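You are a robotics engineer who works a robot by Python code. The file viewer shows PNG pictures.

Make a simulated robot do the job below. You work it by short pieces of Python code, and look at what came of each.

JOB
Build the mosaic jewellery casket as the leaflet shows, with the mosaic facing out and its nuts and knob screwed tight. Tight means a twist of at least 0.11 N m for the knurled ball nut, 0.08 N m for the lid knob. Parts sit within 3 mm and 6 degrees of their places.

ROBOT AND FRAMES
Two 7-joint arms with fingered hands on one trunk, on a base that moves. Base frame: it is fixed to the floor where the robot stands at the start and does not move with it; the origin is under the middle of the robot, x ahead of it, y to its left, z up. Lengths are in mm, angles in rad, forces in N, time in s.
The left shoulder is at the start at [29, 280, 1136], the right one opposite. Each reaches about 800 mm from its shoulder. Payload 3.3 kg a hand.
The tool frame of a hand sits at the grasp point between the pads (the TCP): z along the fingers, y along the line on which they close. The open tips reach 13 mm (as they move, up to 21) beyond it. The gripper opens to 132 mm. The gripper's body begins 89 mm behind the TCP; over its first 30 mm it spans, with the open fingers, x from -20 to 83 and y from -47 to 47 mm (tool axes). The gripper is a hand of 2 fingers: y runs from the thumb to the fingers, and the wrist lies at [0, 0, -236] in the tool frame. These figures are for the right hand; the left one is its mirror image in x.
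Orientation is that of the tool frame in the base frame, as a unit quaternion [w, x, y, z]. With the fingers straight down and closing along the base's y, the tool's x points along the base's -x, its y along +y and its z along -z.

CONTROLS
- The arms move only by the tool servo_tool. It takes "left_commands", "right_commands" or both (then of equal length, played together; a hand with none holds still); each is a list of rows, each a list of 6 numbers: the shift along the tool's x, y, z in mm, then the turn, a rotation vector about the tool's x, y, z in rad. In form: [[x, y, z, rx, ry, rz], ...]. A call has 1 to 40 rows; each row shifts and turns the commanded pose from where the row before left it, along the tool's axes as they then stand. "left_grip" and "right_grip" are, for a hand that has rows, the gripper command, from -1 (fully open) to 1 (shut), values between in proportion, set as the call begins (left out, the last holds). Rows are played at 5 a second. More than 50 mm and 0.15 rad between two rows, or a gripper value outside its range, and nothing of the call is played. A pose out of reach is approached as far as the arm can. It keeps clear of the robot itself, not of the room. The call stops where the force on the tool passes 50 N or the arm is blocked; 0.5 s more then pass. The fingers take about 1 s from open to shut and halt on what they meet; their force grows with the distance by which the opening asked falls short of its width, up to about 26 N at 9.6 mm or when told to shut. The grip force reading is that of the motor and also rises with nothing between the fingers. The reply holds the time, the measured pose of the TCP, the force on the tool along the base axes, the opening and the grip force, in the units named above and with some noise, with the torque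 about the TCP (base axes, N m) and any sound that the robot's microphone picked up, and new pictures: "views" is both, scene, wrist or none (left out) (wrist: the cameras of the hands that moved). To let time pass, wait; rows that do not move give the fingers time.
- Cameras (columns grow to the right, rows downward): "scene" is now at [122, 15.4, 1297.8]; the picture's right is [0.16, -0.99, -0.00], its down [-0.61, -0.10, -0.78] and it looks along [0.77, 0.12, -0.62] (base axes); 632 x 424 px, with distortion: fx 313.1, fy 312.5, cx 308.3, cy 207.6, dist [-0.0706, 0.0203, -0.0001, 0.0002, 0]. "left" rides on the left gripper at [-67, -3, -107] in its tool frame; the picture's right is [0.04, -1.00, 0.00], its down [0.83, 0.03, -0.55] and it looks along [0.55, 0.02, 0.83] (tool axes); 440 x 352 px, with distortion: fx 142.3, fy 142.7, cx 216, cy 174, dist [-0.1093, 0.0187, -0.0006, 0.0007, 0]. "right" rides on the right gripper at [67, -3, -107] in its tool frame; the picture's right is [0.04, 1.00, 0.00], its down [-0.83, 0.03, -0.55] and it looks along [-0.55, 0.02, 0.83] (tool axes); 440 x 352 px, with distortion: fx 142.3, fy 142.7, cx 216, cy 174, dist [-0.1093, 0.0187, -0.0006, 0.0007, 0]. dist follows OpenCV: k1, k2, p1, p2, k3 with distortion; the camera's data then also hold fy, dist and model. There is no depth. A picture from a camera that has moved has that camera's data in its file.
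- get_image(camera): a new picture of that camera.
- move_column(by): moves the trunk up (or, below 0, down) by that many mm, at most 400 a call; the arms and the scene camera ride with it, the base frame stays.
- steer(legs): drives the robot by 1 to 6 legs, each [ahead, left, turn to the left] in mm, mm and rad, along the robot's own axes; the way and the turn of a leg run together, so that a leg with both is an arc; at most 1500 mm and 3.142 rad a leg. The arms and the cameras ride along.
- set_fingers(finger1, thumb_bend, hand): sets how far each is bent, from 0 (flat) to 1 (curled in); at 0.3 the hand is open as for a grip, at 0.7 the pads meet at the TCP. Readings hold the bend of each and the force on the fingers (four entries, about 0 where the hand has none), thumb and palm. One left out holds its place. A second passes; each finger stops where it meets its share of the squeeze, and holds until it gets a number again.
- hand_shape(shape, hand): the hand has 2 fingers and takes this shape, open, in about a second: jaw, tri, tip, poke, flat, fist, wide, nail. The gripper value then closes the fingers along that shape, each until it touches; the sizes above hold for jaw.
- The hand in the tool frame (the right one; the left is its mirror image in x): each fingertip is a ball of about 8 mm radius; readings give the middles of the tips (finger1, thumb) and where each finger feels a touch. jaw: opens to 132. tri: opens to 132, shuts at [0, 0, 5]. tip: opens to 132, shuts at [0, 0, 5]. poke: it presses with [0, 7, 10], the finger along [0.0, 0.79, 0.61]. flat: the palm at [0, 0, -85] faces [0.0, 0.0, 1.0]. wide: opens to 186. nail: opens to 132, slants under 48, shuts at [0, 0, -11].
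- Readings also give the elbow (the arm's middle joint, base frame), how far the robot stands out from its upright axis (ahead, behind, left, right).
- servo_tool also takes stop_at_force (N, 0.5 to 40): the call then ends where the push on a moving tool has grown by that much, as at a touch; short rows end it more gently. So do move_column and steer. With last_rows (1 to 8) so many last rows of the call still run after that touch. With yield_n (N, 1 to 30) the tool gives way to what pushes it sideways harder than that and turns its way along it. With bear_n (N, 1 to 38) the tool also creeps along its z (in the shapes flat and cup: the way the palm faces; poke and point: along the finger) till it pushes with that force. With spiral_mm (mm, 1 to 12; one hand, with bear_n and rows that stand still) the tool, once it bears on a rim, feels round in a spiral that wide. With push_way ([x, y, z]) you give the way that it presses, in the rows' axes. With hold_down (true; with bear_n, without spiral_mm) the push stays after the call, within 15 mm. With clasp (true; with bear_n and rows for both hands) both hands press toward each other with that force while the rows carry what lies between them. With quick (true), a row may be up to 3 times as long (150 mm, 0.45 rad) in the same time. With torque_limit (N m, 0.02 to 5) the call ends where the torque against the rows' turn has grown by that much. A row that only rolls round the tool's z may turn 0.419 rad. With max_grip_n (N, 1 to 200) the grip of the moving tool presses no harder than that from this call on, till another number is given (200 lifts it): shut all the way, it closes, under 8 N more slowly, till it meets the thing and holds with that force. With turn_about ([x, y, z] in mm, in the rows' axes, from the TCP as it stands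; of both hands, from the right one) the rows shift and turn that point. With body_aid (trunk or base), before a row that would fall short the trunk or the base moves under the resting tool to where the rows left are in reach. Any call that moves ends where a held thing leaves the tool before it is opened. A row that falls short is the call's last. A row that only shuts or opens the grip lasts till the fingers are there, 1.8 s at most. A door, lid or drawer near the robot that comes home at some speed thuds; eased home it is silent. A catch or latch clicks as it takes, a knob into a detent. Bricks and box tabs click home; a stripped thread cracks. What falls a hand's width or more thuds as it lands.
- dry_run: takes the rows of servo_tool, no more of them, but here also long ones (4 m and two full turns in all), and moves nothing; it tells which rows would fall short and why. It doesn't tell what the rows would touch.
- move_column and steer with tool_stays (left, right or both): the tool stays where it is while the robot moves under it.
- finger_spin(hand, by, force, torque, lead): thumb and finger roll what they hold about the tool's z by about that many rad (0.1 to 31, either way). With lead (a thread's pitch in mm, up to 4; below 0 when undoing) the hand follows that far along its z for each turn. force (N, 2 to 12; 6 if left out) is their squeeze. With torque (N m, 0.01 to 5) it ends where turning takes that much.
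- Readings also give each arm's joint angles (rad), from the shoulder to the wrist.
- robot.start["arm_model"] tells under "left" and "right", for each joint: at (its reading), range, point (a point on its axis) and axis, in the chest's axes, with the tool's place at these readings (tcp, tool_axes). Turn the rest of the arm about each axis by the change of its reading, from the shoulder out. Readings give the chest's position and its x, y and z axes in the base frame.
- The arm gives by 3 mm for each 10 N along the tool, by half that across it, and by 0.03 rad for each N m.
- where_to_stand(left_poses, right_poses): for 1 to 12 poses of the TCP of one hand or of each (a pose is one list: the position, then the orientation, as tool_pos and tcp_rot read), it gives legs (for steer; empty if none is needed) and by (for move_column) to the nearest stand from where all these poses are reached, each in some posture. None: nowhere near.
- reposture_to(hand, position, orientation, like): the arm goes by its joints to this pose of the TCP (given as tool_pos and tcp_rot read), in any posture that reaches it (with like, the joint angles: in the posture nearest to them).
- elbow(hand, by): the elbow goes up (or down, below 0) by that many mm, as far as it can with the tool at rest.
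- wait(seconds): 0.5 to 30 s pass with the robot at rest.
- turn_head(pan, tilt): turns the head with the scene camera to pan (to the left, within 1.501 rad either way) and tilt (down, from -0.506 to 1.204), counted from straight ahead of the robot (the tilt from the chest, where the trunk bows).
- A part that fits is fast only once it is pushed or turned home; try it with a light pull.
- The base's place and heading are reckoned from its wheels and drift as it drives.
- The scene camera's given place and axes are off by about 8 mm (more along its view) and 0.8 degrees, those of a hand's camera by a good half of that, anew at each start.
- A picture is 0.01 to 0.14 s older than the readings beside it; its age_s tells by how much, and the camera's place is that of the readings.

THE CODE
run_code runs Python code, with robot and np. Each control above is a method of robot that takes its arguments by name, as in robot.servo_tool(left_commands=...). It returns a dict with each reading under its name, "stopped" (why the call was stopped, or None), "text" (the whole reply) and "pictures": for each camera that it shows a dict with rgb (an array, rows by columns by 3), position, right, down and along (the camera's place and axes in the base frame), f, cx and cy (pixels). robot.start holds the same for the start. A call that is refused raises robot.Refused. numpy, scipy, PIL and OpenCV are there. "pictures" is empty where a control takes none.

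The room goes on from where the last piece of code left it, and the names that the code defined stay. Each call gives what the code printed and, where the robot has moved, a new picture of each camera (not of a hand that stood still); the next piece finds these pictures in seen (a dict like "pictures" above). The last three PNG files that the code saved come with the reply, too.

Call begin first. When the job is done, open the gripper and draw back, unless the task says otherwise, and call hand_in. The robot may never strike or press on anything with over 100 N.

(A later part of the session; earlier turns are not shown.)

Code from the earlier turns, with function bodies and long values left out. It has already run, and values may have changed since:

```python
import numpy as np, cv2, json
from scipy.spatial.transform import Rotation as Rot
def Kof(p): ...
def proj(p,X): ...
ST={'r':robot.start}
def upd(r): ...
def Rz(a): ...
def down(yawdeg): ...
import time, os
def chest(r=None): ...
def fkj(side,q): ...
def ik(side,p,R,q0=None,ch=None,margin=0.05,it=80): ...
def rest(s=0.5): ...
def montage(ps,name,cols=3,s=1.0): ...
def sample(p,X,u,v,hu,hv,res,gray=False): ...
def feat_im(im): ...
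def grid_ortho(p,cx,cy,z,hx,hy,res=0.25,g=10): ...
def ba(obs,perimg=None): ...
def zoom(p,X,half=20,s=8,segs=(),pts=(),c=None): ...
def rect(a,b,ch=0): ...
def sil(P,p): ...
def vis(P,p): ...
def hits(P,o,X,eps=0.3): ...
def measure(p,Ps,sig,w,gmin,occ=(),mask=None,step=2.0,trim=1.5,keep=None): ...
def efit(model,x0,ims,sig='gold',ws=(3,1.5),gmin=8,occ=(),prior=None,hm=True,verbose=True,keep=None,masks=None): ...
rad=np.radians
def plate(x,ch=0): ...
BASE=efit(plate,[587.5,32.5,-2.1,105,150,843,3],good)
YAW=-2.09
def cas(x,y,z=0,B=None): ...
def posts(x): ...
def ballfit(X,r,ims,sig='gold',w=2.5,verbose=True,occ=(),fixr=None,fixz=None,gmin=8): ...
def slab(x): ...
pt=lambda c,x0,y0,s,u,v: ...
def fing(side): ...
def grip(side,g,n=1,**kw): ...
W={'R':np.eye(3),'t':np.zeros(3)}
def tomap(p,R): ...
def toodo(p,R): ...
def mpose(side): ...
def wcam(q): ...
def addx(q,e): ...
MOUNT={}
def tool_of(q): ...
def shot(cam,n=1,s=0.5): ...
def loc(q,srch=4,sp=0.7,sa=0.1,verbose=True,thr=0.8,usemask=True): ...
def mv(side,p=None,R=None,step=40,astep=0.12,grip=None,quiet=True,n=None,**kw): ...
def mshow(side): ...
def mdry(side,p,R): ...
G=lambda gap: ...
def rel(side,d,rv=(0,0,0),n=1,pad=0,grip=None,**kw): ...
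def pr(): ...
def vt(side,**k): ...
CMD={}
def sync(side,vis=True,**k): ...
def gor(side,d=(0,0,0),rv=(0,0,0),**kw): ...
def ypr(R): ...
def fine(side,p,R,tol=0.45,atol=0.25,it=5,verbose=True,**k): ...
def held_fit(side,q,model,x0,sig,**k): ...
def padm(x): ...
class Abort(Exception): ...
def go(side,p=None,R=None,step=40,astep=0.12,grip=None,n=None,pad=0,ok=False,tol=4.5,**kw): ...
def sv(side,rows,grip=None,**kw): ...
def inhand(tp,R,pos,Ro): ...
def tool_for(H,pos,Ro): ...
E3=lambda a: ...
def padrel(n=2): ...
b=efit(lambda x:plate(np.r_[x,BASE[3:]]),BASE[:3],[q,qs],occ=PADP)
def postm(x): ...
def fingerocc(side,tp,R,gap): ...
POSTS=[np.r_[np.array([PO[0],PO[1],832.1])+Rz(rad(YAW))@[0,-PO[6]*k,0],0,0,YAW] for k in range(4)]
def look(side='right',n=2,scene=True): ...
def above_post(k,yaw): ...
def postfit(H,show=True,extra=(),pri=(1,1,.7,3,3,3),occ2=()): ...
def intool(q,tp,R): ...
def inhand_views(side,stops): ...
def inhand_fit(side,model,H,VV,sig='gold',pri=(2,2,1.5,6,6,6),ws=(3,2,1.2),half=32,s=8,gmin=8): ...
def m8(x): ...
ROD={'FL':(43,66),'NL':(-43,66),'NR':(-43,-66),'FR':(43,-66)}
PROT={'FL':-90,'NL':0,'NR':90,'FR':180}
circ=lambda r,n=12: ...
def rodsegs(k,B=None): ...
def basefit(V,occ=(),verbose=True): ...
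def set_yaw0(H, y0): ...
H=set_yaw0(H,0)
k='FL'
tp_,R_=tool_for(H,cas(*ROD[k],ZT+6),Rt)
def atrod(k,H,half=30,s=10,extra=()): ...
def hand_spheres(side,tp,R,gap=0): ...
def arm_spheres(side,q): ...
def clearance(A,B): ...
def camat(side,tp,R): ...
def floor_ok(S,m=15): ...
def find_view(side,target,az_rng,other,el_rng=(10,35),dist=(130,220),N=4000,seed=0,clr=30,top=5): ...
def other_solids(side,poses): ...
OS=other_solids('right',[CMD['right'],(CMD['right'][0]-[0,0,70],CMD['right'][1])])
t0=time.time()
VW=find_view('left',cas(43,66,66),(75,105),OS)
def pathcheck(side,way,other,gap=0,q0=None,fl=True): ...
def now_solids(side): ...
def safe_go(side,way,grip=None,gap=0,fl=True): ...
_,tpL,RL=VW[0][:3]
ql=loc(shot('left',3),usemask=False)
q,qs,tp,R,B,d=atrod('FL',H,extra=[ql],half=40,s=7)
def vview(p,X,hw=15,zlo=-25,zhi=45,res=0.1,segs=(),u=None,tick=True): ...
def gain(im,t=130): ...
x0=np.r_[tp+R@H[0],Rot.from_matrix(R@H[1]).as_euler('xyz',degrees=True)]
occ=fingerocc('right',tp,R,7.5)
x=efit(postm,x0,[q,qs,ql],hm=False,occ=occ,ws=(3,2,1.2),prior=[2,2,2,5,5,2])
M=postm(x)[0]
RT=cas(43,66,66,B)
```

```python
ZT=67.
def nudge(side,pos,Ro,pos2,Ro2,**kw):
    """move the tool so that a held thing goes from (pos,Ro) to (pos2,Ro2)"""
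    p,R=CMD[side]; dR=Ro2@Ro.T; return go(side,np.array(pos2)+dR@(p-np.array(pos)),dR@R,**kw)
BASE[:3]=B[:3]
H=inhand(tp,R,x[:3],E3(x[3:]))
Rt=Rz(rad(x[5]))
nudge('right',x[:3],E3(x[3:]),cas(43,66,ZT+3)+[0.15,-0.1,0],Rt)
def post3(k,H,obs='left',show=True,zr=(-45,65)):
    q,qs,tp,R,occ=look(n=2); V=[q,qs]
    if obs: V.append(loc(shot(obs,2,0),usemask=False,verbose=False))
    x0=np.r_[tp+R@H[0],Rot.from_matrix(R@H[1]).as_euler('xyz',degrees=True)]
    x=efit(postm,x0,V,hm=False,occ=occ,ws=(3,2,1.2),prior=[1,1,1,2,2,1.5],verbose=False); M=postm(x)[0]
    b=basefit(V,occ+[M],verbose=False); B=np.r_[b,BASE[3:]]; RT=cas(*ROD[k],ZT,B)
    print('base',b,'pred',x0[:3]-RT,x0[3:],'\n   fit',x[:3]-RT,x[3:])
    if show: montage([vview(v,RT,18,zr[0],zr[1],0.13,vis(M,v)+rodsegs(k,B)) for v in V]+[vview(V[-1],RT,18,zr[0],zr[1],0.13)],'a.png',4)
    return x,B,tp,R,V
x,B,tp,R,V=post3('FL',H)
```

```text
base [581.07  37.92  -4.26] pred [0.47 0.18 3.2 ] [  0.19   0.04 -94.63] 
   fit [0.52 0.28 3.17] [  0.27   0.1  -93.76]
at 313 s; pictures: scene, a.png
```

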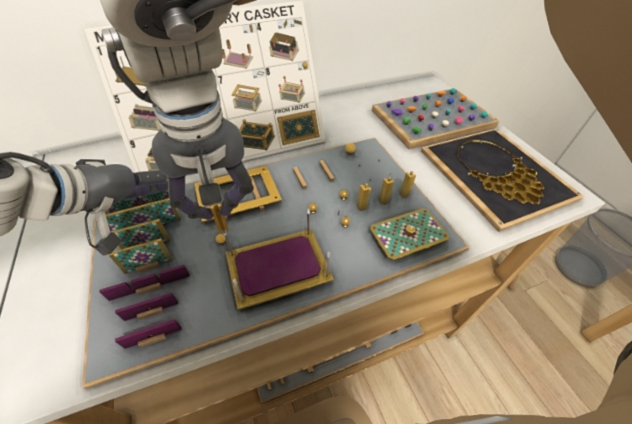

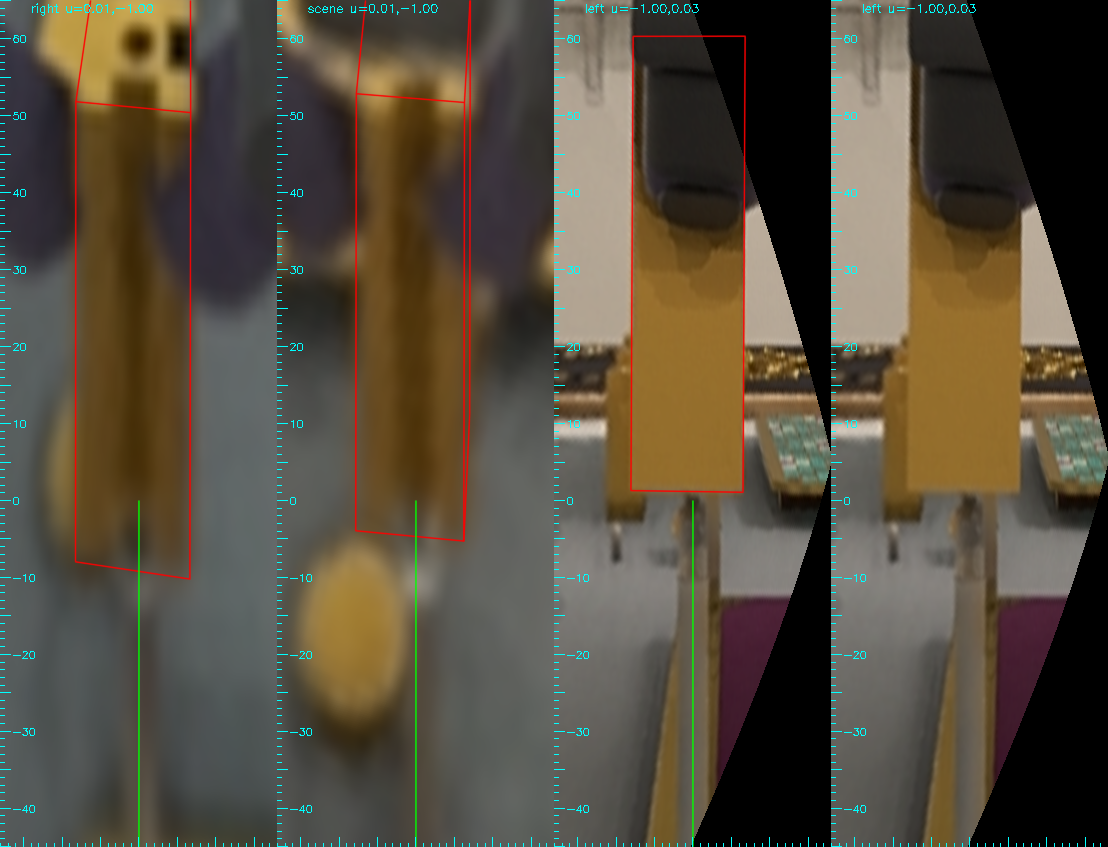

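```python
gor('right',[-0.4,-0.4,-2])
r=gor('right',[0,0,-13],step=1.5,stop_at_force=3,ok=True); rest(); mshow('right')
x,B,tp,R,V=post3('FL',H)
```

```text
t=316.6 right p=[626.3 100.2 943.5] ypr=[-4.72 -6.92  2.12] F=[0.2, 0.2, -0.6] M=[-0.03, 0.01, -0.01] gap=7.6 gf=10.2 stop=None
base [580.97  37.81  -4.2 ] pred [  0.47  -0.66 -11.78] [  0.2    0.11 -94.57] 
   fit [  0.48  -0.27 -11.94] [ -0.03   0.46 -93.77]
at 317 s; pictures: scene, right, a.png
```

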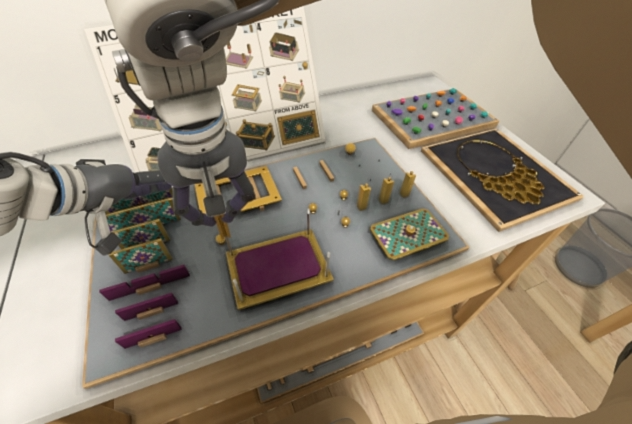

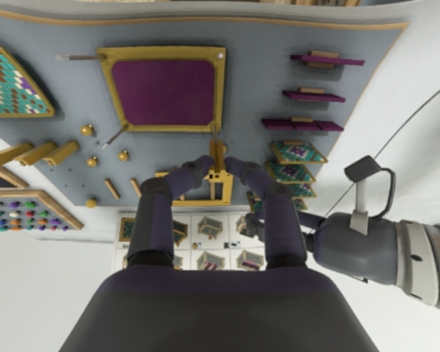

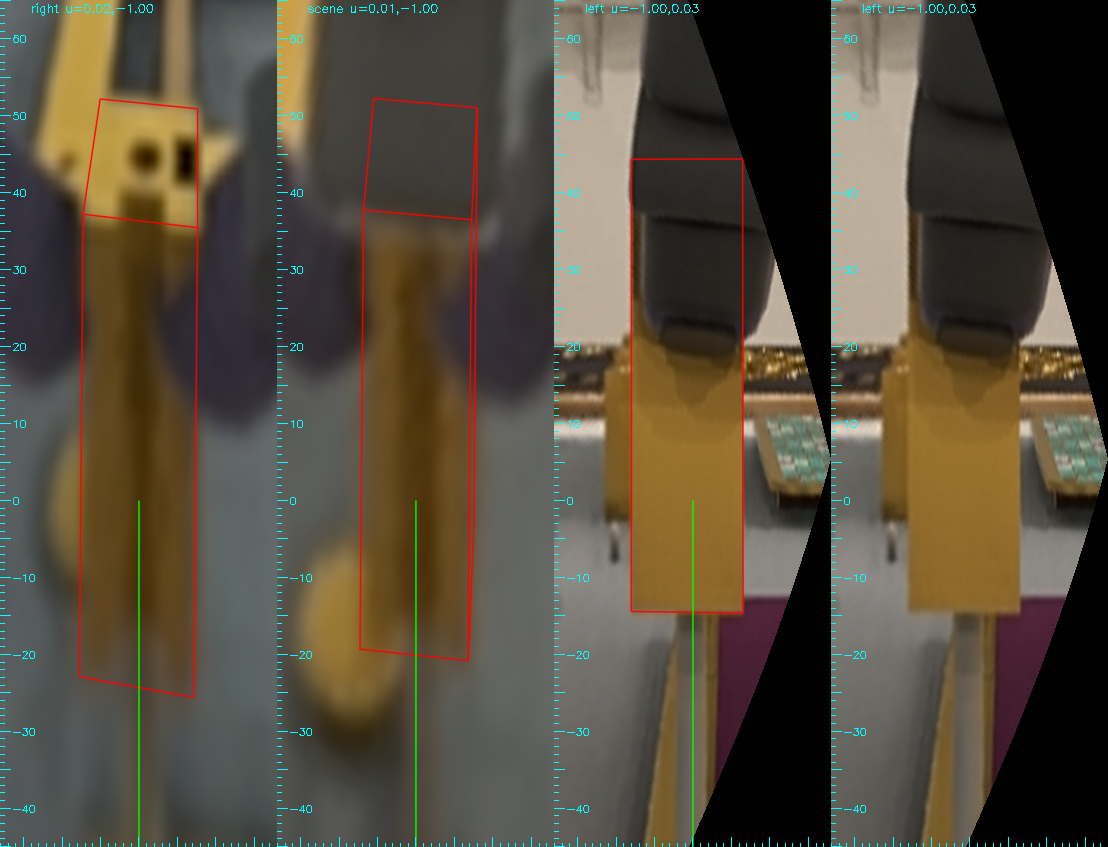

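```python
r=gor('right',[-0.2,0.2,-30],step=3,stop_at_force=4,ok=True); rest(); mshow('right')
if not r['stopped']:
    r=gor('right',[0,0,-22],step=3,stop_at_force=4,ok=True); rest(); mshow('right')
x,B,tp,R,V=post3('FL',H,zr=(-80,30))
```

```text
t=320.3 right p=[626.1 101.1 914.8] ypr=[-4.72 -6.92  2.12] F=[0.1, -0.4, -0.9] M=[-0.05, -0.02, 0.01] gap=7.7 gf=10.3 stop=None
   msg: stopped in row 8 (right hand): the force on the tool changed by as much as was asked; the commanded pose now lies on the row's line, as far along as the tool got
t=322.8 right p=[626.1 100.4 894.6] ypr=[-4.72 -6.92  2.12] F=[0.6, 0.0, 0.8] M=[-0.05, -0.06, 0.02] gap=8.7 gf=10.1 stop=stopped in row 8 (right hand): the force on the tool changed by as much as was asked; the commanded pose now lies on the row's line, as far along as the tool got
t=323.3 right p=[625.9 100.4 894.5] ypr=[-4.72 -6.92  2.12] F=[1.1, 0.5, 0.6] M=[0.0, -0.06, 0.01] gap=8.3 gf=10.0 stop=None
base [581.3   37.51  -4.09] pred [  0.39  -0.09 -62.46] [  0.28   0.   -94.48] 
   fit [ -0.04  -0.59 -61.08] [  0.48  -0.07 -96.27]
at 324 s; pictures: scene, right, a.png
```

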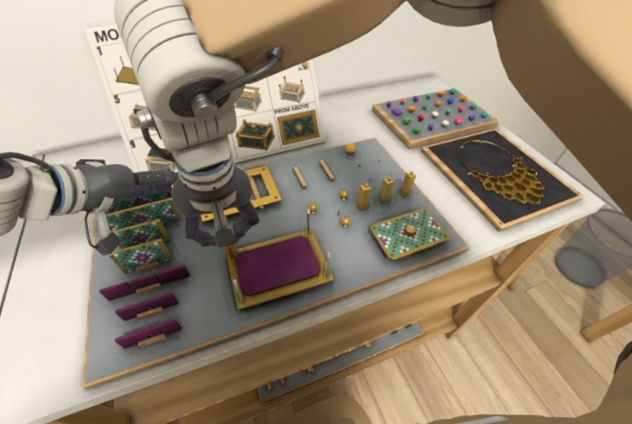

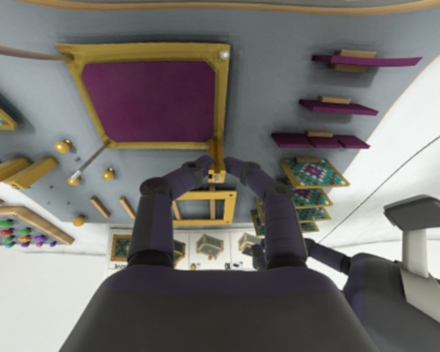

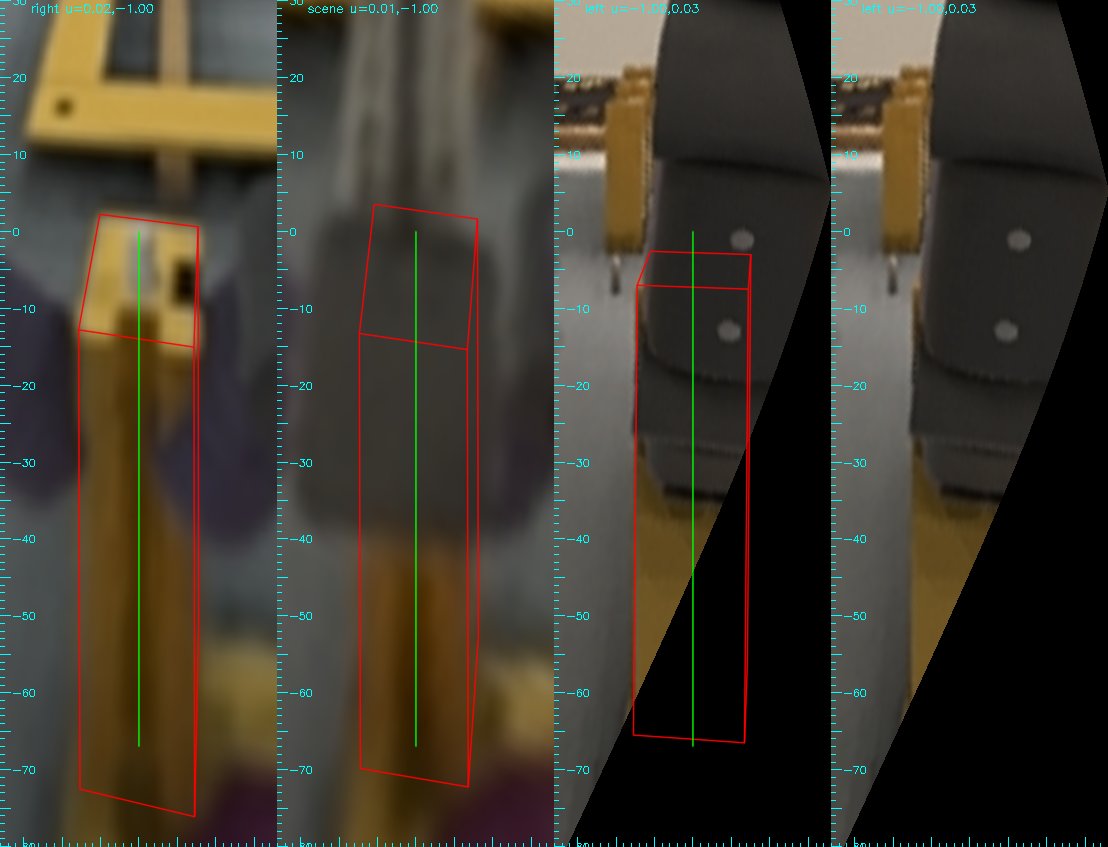

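```python
q=V[0]; qs=V[1]
xp=efit(lambda x:padm(np.r_[x[:3],0,0,x[3]]),[BASE[0]+.7,BASE[1]+.6,847,BASE[2]],[q,qs],'purple',gmin=5,hm=False,occ=postm(x)+fingerocc('right',tp,R,8))
print(Rz(-rad(B[2]))@(np.r_[xp[:2]-B[:2],0]))
PP=padm(np.r_[xp[:3],0,0,xp[3]])[0]
montage([gain(zoom(q,cas(38,61,3),22,14)),gain(zoom(q,cas(38,61,3),22,14,vis(PP,q)+vis(postm(x)[0],q))),gain(zoom(qs,cas(38,61,3),22,14))],'a.png',3)
```

```text
fit [582.02  38.2  847.68  -4.  ] sd [0.03 0.05 0.08 0.05] n 276 med 0.1
[0.67 0.74 0.  ]
at 324 s; pictures: a.png
```

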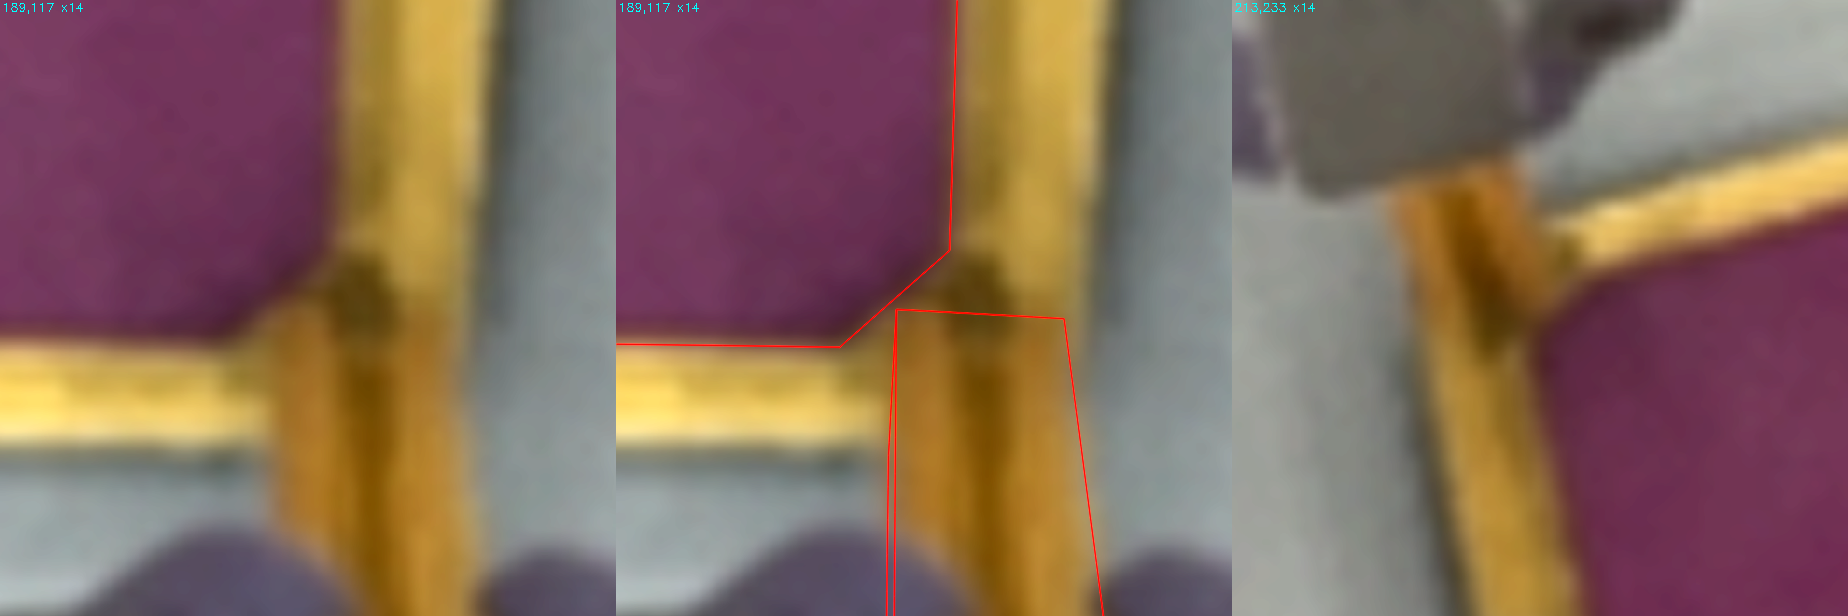

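```python
def vz(side='right'):
    q=loc(shot(side),verbose=False); return tool_of(q)
CMD['right']=vz()
print(CMD['right'][0])
gor('right',[0.5,0.5,2.0]); rest(); mshow('right')
for i in range(7):
    gor('right',[0,0,-1]); r=rest(); print(vz()[0],r['right_force'],r['right_finger_gap'],r['right_fingertips'])
    if r['right_force'][2]>3: break
x,B,tp,R,V=post3('FL',H,zr=(-80,30))
```

```text
[626.1  100.64 893.27]
t=325.4 right p=[626.8 101.  896.2] ypr=[-4.61 -6.92  2.12] F=[0.2, 1.0, -0.7] M=[-0.02, -0.01, -0.01] gap=8.2 gf=10.5 stop=None
[626.29 100.95 894.95] [-2.0, -0.7, -0.7] 8.2 [[0.0, 11.3, 3.6], [-0.2, -9.7, 4.7]]
[626.05 100.98 894.62] [0.2, -1.1, -0.4] 8.2 [[0.0, 11.3, 3.6], [-0.2, -9.7, 4.7]]
[626.32 101.09 892.72] [-1.0, -2.3, 0.1] 8.2 [[0.0, 11.3, 3.6], [-0.2, -9.7, 4.7]]
[626.33 100.96 891.2 ] [-1.1, -1.9, -0.2] 6.7 [[0.4, 11.2, 5.1], [-0.2, -9.7, 4.7]]
[626.25 101.08 890.37] [-0.8, -1.6, -0.4] 6.6 [[0.3, 12.3, 4.9], [-0.2, -9.7, 4.7]]
[626.3  100.95 889.97] [-0.6, -1.5, 2.5] 6.8 [[0.0, 10.6, 4.9], [-0.2, -9.7, 4.7]]
[626.29 100.99 889.98] [0.0, -2.3, 3.2] 6.8 [[0.0, 10.6, 4.9], [-0.2, -9.7, 4.7]]
base [580.95  37.27  -4.01] pred [  1.     0.41 -65.74] [  0.32  -0.08 -94.44] 
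   fit [  0.83   0.69 -66.56] [  0.51   0.21 -94.87]
at 336 s; pictures: scene, right, a.png
```

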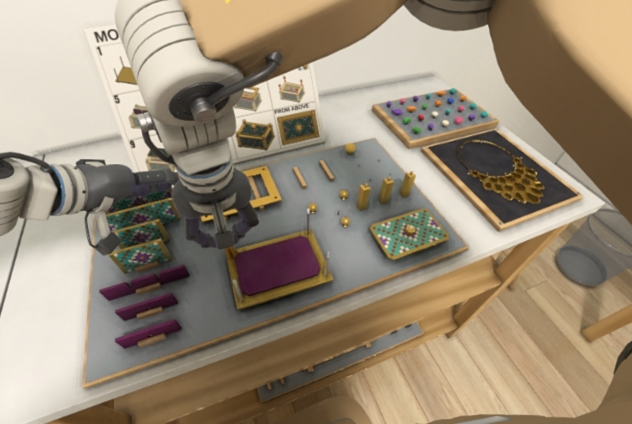

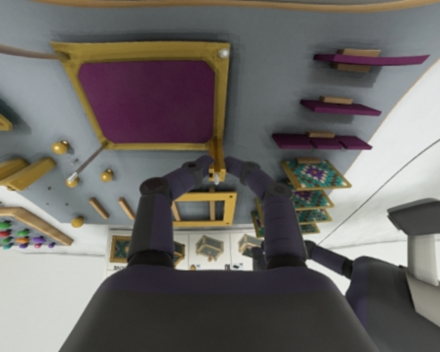

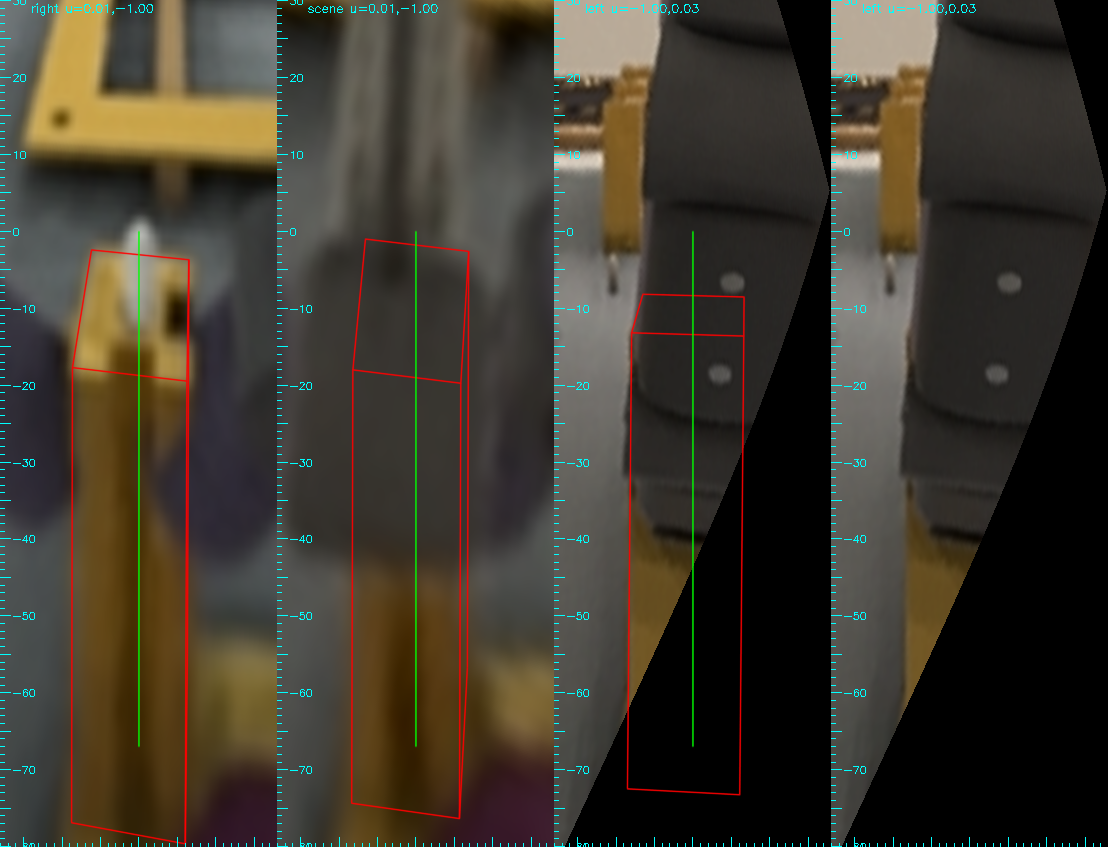

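```python
gor('right',[-0.3,-0.5,0.7]); grip('right',G(30)); rest(); mshow('right')
gor('right',[0,0,60],step=10)
SEAT={}
def seatm(k,B=None,yaw=None):
    B=BASE if B is None else B
    return postm(np.r_[cas(*ROD[k],0,B),0,0,B[2]+PROT[k]+(SEAT.get(k,0) if yaw is None else yaw)])[0]
def topview(q,k,B,z=56,res=0.06,h=13):
    C=cas(*ROD[k],z,B); Rb=Rz(rad(B[2])); im=sample(q,C,Rb@[0,-1,0],Rb@[-1,0,0],h,h,res)[0].copy()
    for a in(-7,7):
        c=int(round((a+h)/res)); cv2.line(im,(c,0),(c,im.shape[0]),(255,0,0),1); cv2.line(im,(0,c),(im.shape[1],c),(255,0,0),1)
    cv2.putText(im,k+' '+q['cam'],(3,12),0,0.45,(0,255,255),1)
    return im
go('right',CMD['right'][0]+[45,-5,5],down(-4))
q,qs,tp,R,occ=look(n=3); ql=loc(shot('left',2,0),usemask=False,verbose=False)
b=basefit([q,qs],occ+[seatm('FL')]); BASE[:3]=b
montage([topview(q,'FL',BASE),topview(qs,'FL',BASE),vview(ql,cas(43,66,ZT),18,-40,5,0.1,vis(seatm('FL'),ql))],'a.png',3)
```

```text
t=337.6 right p=[626.5 100.7 890.1] ypr=[-4.61 -6.8   2.11] F=[-0.4, -1.1, 0.4] M=[-0.04, 0.0, 0.02] gap=31.0 gf=0.1 stop=None
   msg: right hand out of reach, approached as far as the arm can: row 2 (row 2: the arm would meet the robot's body; short by 21.0 mm and 0.052 rad)
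short by [-17.3    4.46  -1.77] 2.7555345245750194 dt 0.8000000000000114
t: 340.0
left_tool_pos: [744.7, 161.6, 926.6]
left_tcp_rot: [0.31, 0.89, -0.118, 0.314]
left_force: [-0.7, 0.6, 0.2]
left_moment: [-0.03, 0.04, 0.0]
left_finger_gap: 4.9
left_grasp_force: 0.1
left_shape: jaw
left_bend: [0.69, 0.68]
left_finger forces: [0.0, 0.0, 0.0, 0.0, 0.0, 0.1]
left_fingertips: [[0.4, 9.2, 5.1], [0.2, -10.9, 4.4]]
left_joint angles: [1.819, 0.487, -1.99, 1.744, -0.358, -0.183, 0.948]
left_elbow: [508.6, 523.1, 1182.7]
right_tool_pos: [654.0, 100.1, 952.2]
right_tcp_rot: [0.023, 0.035, 0.999, 0.007]
right_force: [0.2, 0.9, 0.1]
right_moment: [0.01, 0.02, -0.04]
right_finger_gap: 31.0
right_grasp_force: 0.0
right_shape: jaw
right_bend: [0.61, 0.6]
right_finger forces: [0.0, 0.0, 0.0, 0.1, 0.0, 0.0]
right_fingertips: [[-0.1, 23.0, 4.6], [0.0, -22.3, 3.7]]
right_joint angles: [2.203, -0.225, -2.131, 1.183, -1.098, 0.735, 1.51]
right_elbow: [481.7, -63.8, 1283.8]
right hand out of reach, approached as far as the arm can: row 2 (row 2: the arm would meet the robot's body; short by 21.0 mm and 0.052 rad)
right joints allow a turn about the tool's z of: [1.745, 0.0]
trunk travel left (down, up): [-421.0, 340.0]
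robot x, y, heading: [210.8, 129.4, -0.005]
stands out: [553.0, 311.0, 464.0, 341.0]
chest position: [225.8, 130.2, 1138.5]
chest axes: [[0.9989, -0.0027, -0.0478], [0.0026, 1.0, -0.0009], [0.0479, 0.0008, 0.9989]]
head pan, tilt: [-0.4, 0.85]
Traceback (most recent call last):
  File "code54", line 14, in <module>
    go('right',CMD['right'][0]+[45,-5,5],down(-4))
    ~~^^^^^^^^^^^^^^^^^^^^^^^^^^^^^^^^^^^^^^^^^^^^
  File "code33", line 28, in go
    if not ok: print(r['text']); raise Abort('short')
                                 ^^^^^^^^^^^^^^^^^^^^
Abort: short
at 340 s; pictures: scene, right
```

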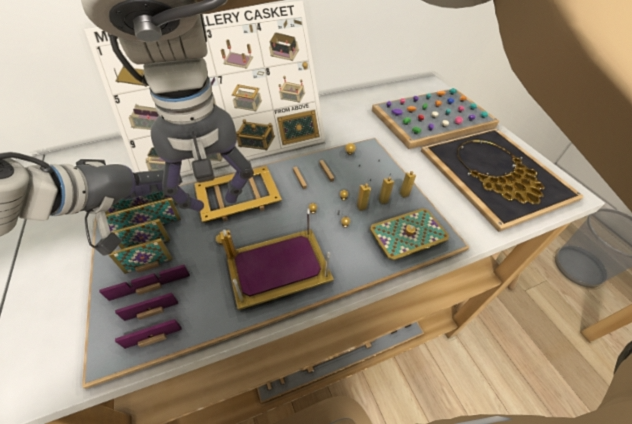

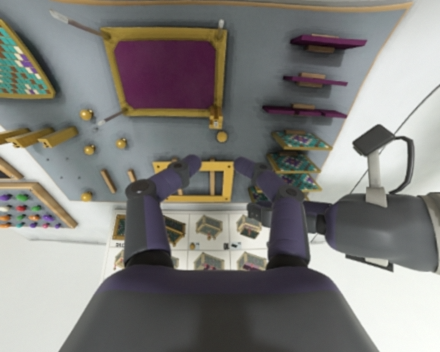

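```python
sync('right'); print(CMD['right'][0],ypr(CMD['right'][1]))
q,qs,tp,R,occ=look(n=3); ql=loc(shot('left',2,0),usemask=False,verbose=False)
b=basefit([q,qs],occ+[seatm('FL')]); BASE[:3]=b
montage([topview(q,'FL',BASE),topview(qs,'FL',BASE),vview(ql,cas(43,66,ZT),18,-40,5,0.1,vis(seatm('FL'),ql))],'a.png',3)
gor('right',[-15,-25,15],ok=True); print(vz()[0],CMD['right'][0])
```

```text
[653.45 100.3  951.86] [-4.07 -2.84  1.07]
fit [581.09  37.78  -4.13] sd [0.03 0.05 0.05] n 323 med 0.12
[638.36  74.36 967.88] [638.45  75.3  966.86]
at 342 s; pictures: scene, right, a.png
```

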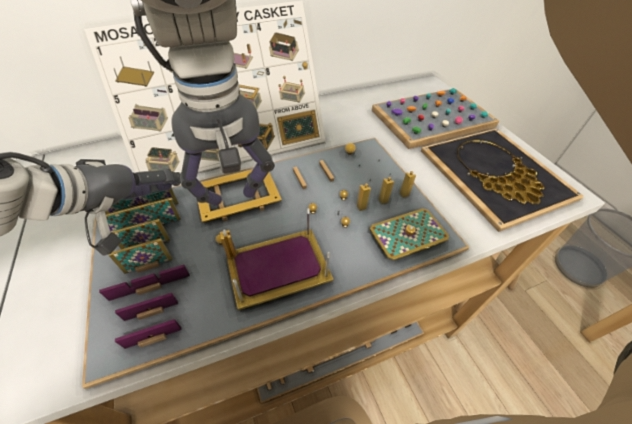

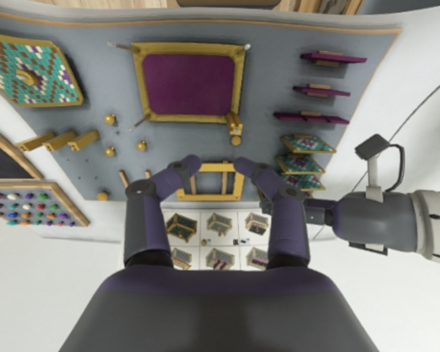

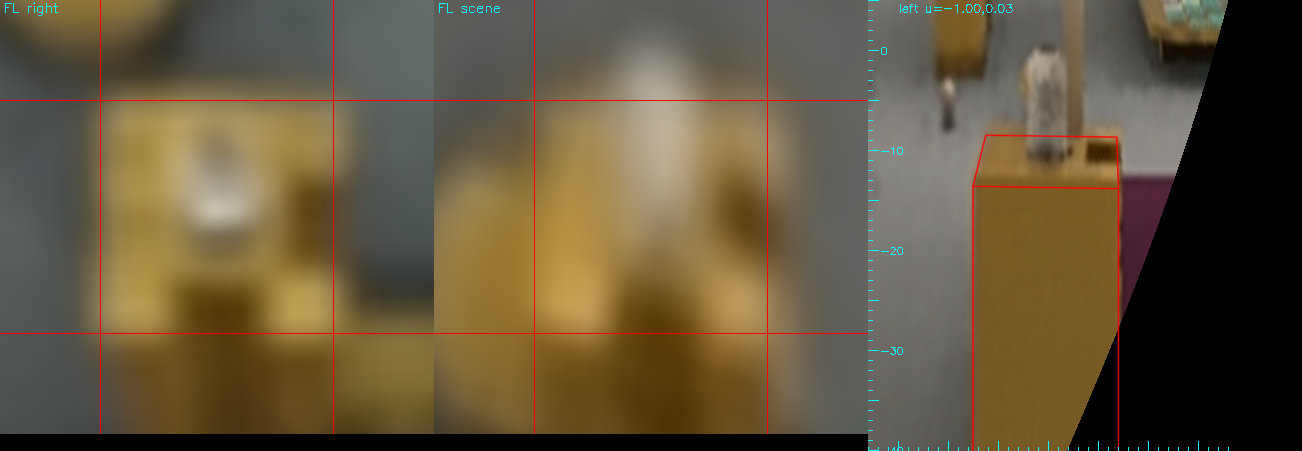

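```python
for P in POSTS: P[2]=830.6
def above_post(k,yaw):
    P=POSTS[k]; R=down(yaw+P[5])
    go('right',[P[0],P[1],965],R,grip=G(30))
    fine('right',[P[0],P[1],905],R,tol=0.6)
    q,qs,tp,Rt,occ=look()
    x=efit(lambda x:postm(np.r_[x[:2],830.6,0,0,x[2]]),[P[0],P[1],P[5]],[q,qs],hm=False,occ=occ,ws=(2,1.2),prior=[.5,.5,1])
    M=postm(np.r_[x[:2],830.6,0,0,x[2]])[0]
    montage([zoom(q,M['c'],30,8,vis(M,q)),grid_ortho(q,P[0],P[1],886.6,12,12,0.05,5)],'b.png',3)
    return x
def pick_post(k,yaw,force=8):
    x=above_post(k,yaw)
    Pp=np.array([x[0],x[1],876.]); Rp=down(yaw+YAW)
    go('right',Pp+[0,0,8],Rp,step=7)
    q=fine('right',Pp,Rp,tol=0.45,atol=0.35); tp0,R0_=tool_of(q)
    grip('right',1,max_grip_n=force); rest(); mshow('right'); fing('right')
    gor('right',[0,0,12],step=3); gor('right',[0,0,50],step=8); rest(); mshow('right')
    assert ST['r']['right_finger_gap']>4
    return inhand(tp0,R0_,[x[0],x[1],830.6],Rz(rad(YAW)))
sync('right')
go('right',[640,-60,985],down(60))
H=pick_post(1,90)
x,q,qs,tp,R=postfit(H); H=inhand(tp,R,x[:3],E3(x[3:]))
k='NL'; tp_,R_=tool_for(H,cas(*ROD[k],ZT+6),Rz(rad(BASE[2]+PROT[k]))); print(tp_,ypr(R_),mdry('right',tp_,R_))
OS=other_solids('right',[(tp_,R_),(tp_-[0,0,70],R_),(tp_+[0,0,30],R_)])
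VW=find_view('left',cas(*ROD[k],ZT-10),(125,190),OS,clr=45,dist=(130,230))
```

```text
short by [-3.52 -3.19 -1.2 ] 0.36275280154479034 dt 1.5
t: 346.8
left_tool_pos: [746.2, 160.7, 926.2]
left_tcp_rot: [0.31, 0.89, -0.118, 0.312]
left_force: [0.0, 0.1, -0.1]
left_moment: [0.0, -0.03, -0.01]
left_finger_gap: 4.9
left_grasp_force: 0.2
left_shape: jaw
left_bend: [0.69, 0.68]
left_finger forces: [0.0, 0.1, 0.0, 0.0, 0.1, 0.0]
left_fingertips: [[0.4, 9.2, 5.1], [0.2, -10.9, 4.4]]
left_joint angles: [1.815, 0.487, -1.99, 1.74, -0.354, -0.183, 0.944]
left_elbow: [508.6, 523.1, 1182.7]
right_tool_pos: [641.9, -156.3, 963.8]
right_tcp_rot: [-0.001, -0.694, 0.72, 0.003]
right_force: [-0.4, 0.3, -0.1]
right_moment: [-0.02, -0.01, 0.01]
right_finger_gap: 31.0
right_grasp_force: 0.0
right_shape: jaw
right_bend: [0.61, 0.6]
right_finger forces: [0.0, 0.0, 0.0, 0.0, 0.0, 0.0]
right_fingertips: [[-0.1, 23.0, 4.6], [0.0, -22.3, 3.7]]
right_joint angles: [2.335, 0.463, -2.285, 1.625, -1.192, 0.614, -0.485]
right_elbow: [455.8, -261.4, 1302.9]
right joints allow a turn about the tool's z of: [3.491, -2.618]
trunk travel left (down, up): [-421.0, 340.0]
robot x, y, heading: [210.8, 129.4, -0.004]
stands out: [554.0, 311.0, 463.0, 467.0]
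chest position: [225.6, 127.1, 1140.3]
chest axes: [[0.9989, -0.0025, -0.0478], [0.0026, 1.0, 0.0006], [0.0478, -0.0007, 0.9989]]
head pan, tilt: [-0.4, 0.85]
Traceback (most recent call last):
  File "code56", line 23, in <module>
    H=pick_post(1,90)
  File "code56", line 13, in pick_post
    x=above_post(k,yaw)
  File "code56", line 5, in above_post
    go('right',[P[0],P[1],965],R,grip=G(30))
    ~~^^^^^^^^^^^^^^^^^^^^^^^^^^^^^^^^^^^^^^
  File "code33", line 28, in go
    if not ok: print(r['text']); raise Abort('short')
                                 ^^^^^^^^^^^^^^^^^^^^
Abort: short
at 347 s; pictures: scene, right
```

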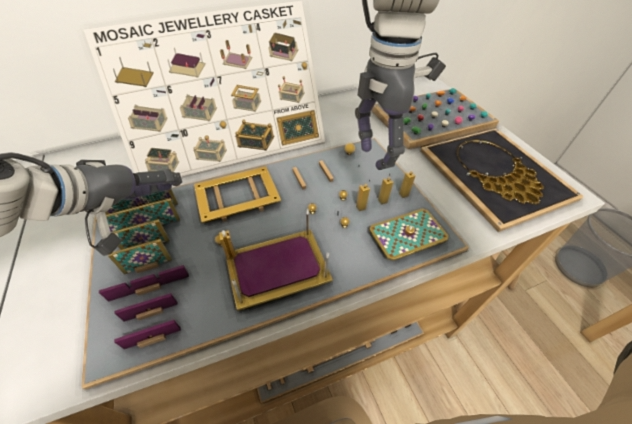

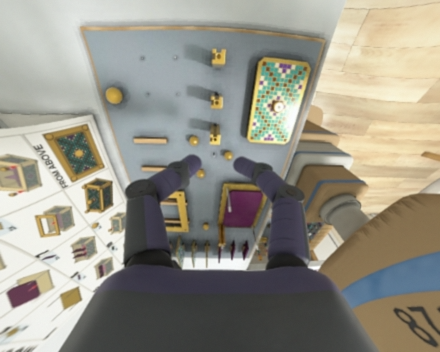

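```python
go.__defaults__=tuple(7.0 if d==4.5 else d for d in go.__defaults__)
sync('right')
H=pick_post(1,90)
x,q,qs,tp,R=postfit(H); H=inhand(tp,R,x[:3],E3(x[3:]))
k='NL'; tp_,R_=tool_for(H,cas(*ROD[k],ZT+6),Rz(rad(BASE[2]+PROT[k]))); print(tp_,ypr(R_),mdry('right',tp_,R_))
OS=other_solids('right',[(tp_,R_),(tp_-[0,0,70],R_),(tp_+[0,0,30],R_)])
VW=find_view('left',cas(*ROD[k],ZT-10),(125,190),OS,clr=45,dist=(130,230))
```

```text
fine right err [-0.2  -0.71  0.07] [0.07 0.01 0.36] it 4
fit [ 645.32 -152.87   -1.18] sd [0.12 0.19 1.34] n 46 med 0.22
fine right err [ 0.41 -0.11 -0.17] [ 0.1   0.08 -0.15] it 1
t=359.1 right p=[ 645.5 -153.1  877.2] ypr=[87.57  0.    0.  ] F=[-0.6, -0.3, 0.2] M=[-0.01, 0.02, 0.05] gap=12.1 gf=8.1 stop=None
jaw 12.1 [[0.5, 12.8, 4.6], [-0.4, -13.9, 3.9]] [0.68, 0.66] 8.1 [6.6, 0.0, 0.0, 0.1, 6.7, 0.1]
t=362.4 right p=[ 645.4 -153.   936.7] ypr=[87.57  0.    0.  ] F=[0.5, 0.2, -0.9] M=[-0.02, 0.0, 0.03] gap=12.1 gf=8.4 stop=None
pred [ 645.43 -152.93  892.34   -0.1    -0.03   -2.11] 
fit  [ 646.25 -152.84  894.32    0.58   -0.06   -1.95]
[542.6  107.04 960.02] [85.57  0.58  0.12] every row is in reach
1.69 tp [404.88  36.65 940.89] z [ 0.22 -0.53 -0.82] az,el [161.34  30.73] D 189 [362.  52.] q [ 2.4  -0.27 -1.71  2.34 -0.75 -0.31  1.06]
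1.46 tp [460.94  48.99 906.25] z [ 0.64 -0.68 -0.36] az,el [146.82  26.99] D 133 [186.  47.] q [ 1.53 -0.18 -2.15  2.4  -0.29 -1.74 -1.08]
1.29 tp [389.65 137.96 934.34] z [-0.13 -0.38 -0.91] az,el [127.47  33.91] D 197 [369.  88.] q [ 2.32  0.14 -1.9   2.41 -0.52  0.14  0.19]
1.23 tp [388.01  72.82 929.18] z [ 0.12 -0.43 -0.89] az,el [152.59  30.17] D 202 [362.  88.] q [ 2.39 -0.2  -1.72  2.38 -0.7  -0.15  0.92]
at 363 s; pictures: scene, right, b.png, a.png
```

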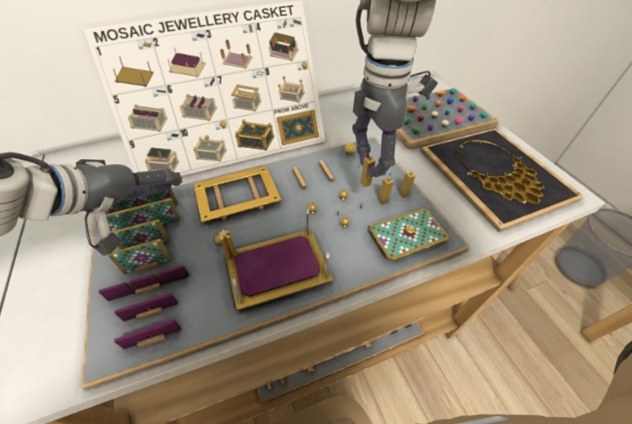

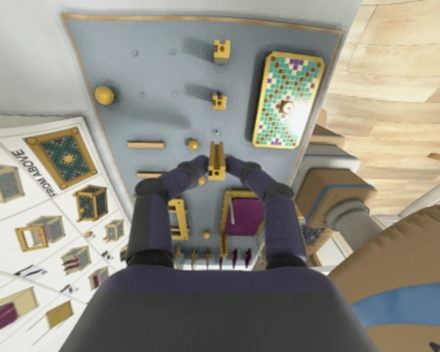

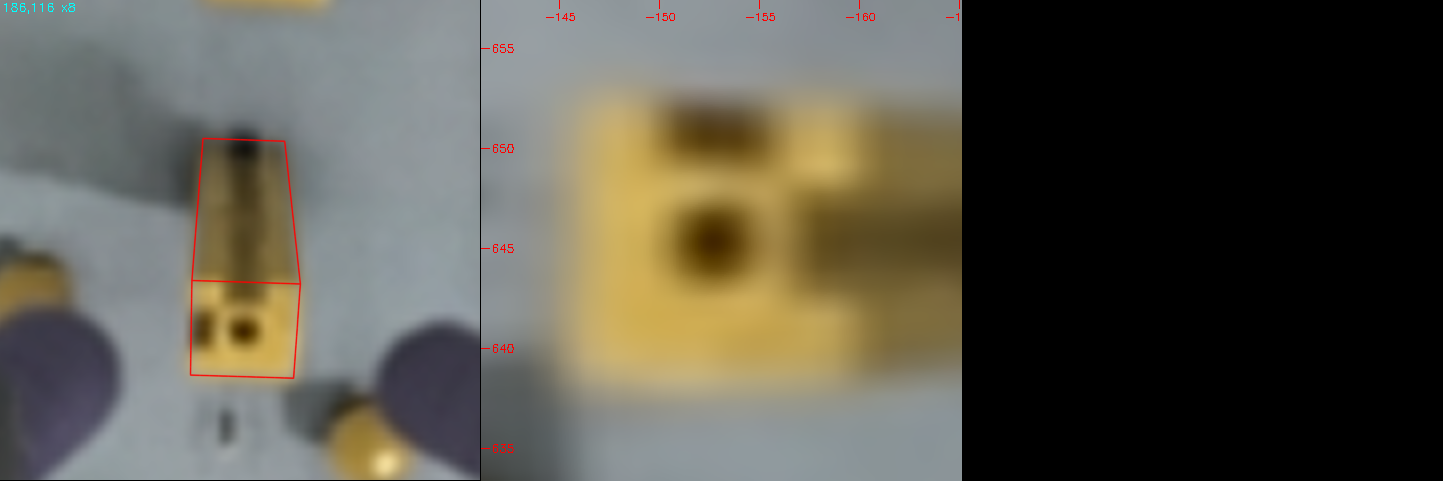

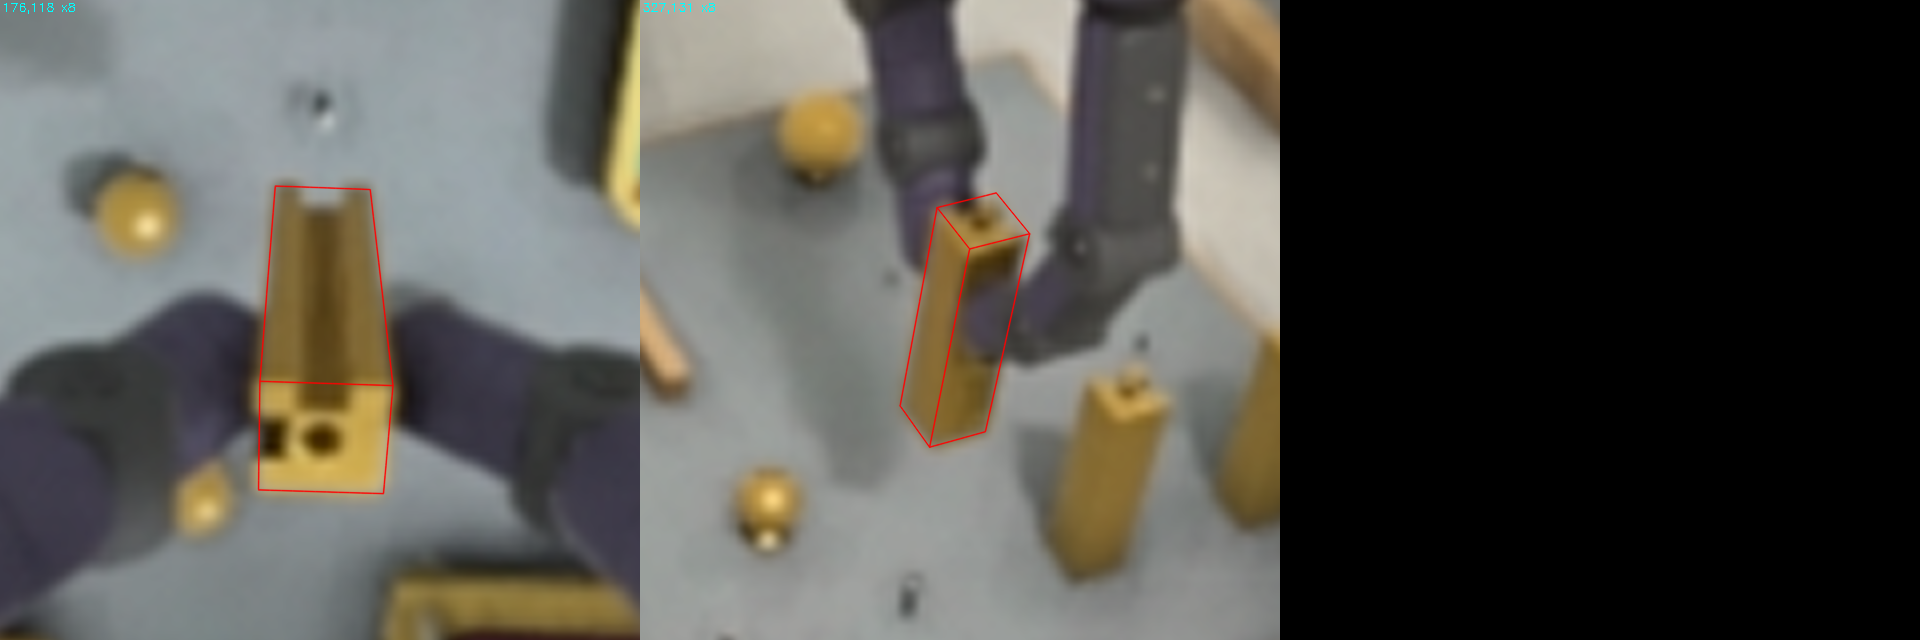

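```python
sync('left',usemask=False)
safe_go('left',[(CMD['left'][0]+[0,20,50],CMD['left'][1]),(CMD['left'][0]+[-60,130,100],CMD['left'][1])])
upd(robot.turn_head(pan=-0.2,tilt=0.9))
def align_post(k,H,obs=None,zgap=4,it=3):
    Rt=Rz(rad(BASE[2]+PROT[k]))
    tp_,R_=tool_for(H,cas(*ROD[k],ZT+zgap+4),Rt)
    go('right',[CMD['right'][0][0],CMD['right'][0][1],tp_[2]+20],step=15)
    go('right',tp_+[0,0,20],R_,step=25); go('right',tp_,R_,step=10)
    for i in range(it+1):
        x,B,tp,R,V=post3(k,H,obs); H=inhand(tp,R,x[:3],E3(x[3:])); d=x[:3]-cas(*ROD[k],ZT,B)
        if (i>0 and abs(d[:2]).max()<0.4 and abs(x[3:5]).max()<0.6) or i==it: break
        Ro=E3(x[3:]); yw=Rot.from_matrix(Ro).as_euler('ZYX')[0]
        g=1 if i==0 else 0.7
        nudge('right',x[:3],Ro,x[:3]+g*(cas(*ROD[k],ZT+zgap,B)-x[:3]),Rz(yw))
    return H,x,B
def fixyaw(H,yawpick):
    e=Rot.from_matrix(down(yawpick)@H[1]).as_euler('ZYX',degrees=True); e[0]=0
    return H[0],down(yawpick).T@Rot.from_euler('ZYX',e,degrees=True).as_matrix()
H,x,B=align_post('NL',fixyaw(H,90))
```

```text
path clearance 258 floor ok True ik err 0.0
base [580.9   37.04  -4.28] pred [1.98 0.52 7.97] [-0.11  0.11 -4.44] 
   fit [2.3  0.47 8.69] [ 0.15 -0.52 -4.33]
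base [581.04  37.47  -4.18] pred [0.21 0.18 2.78] [-0.37 -0.04 -4.33] 
   fit [ 0.26 -0.11  3.23] [-0.36 -0.09 -4.49]
at 374 s; pictures: scene, right, left, a.png
```

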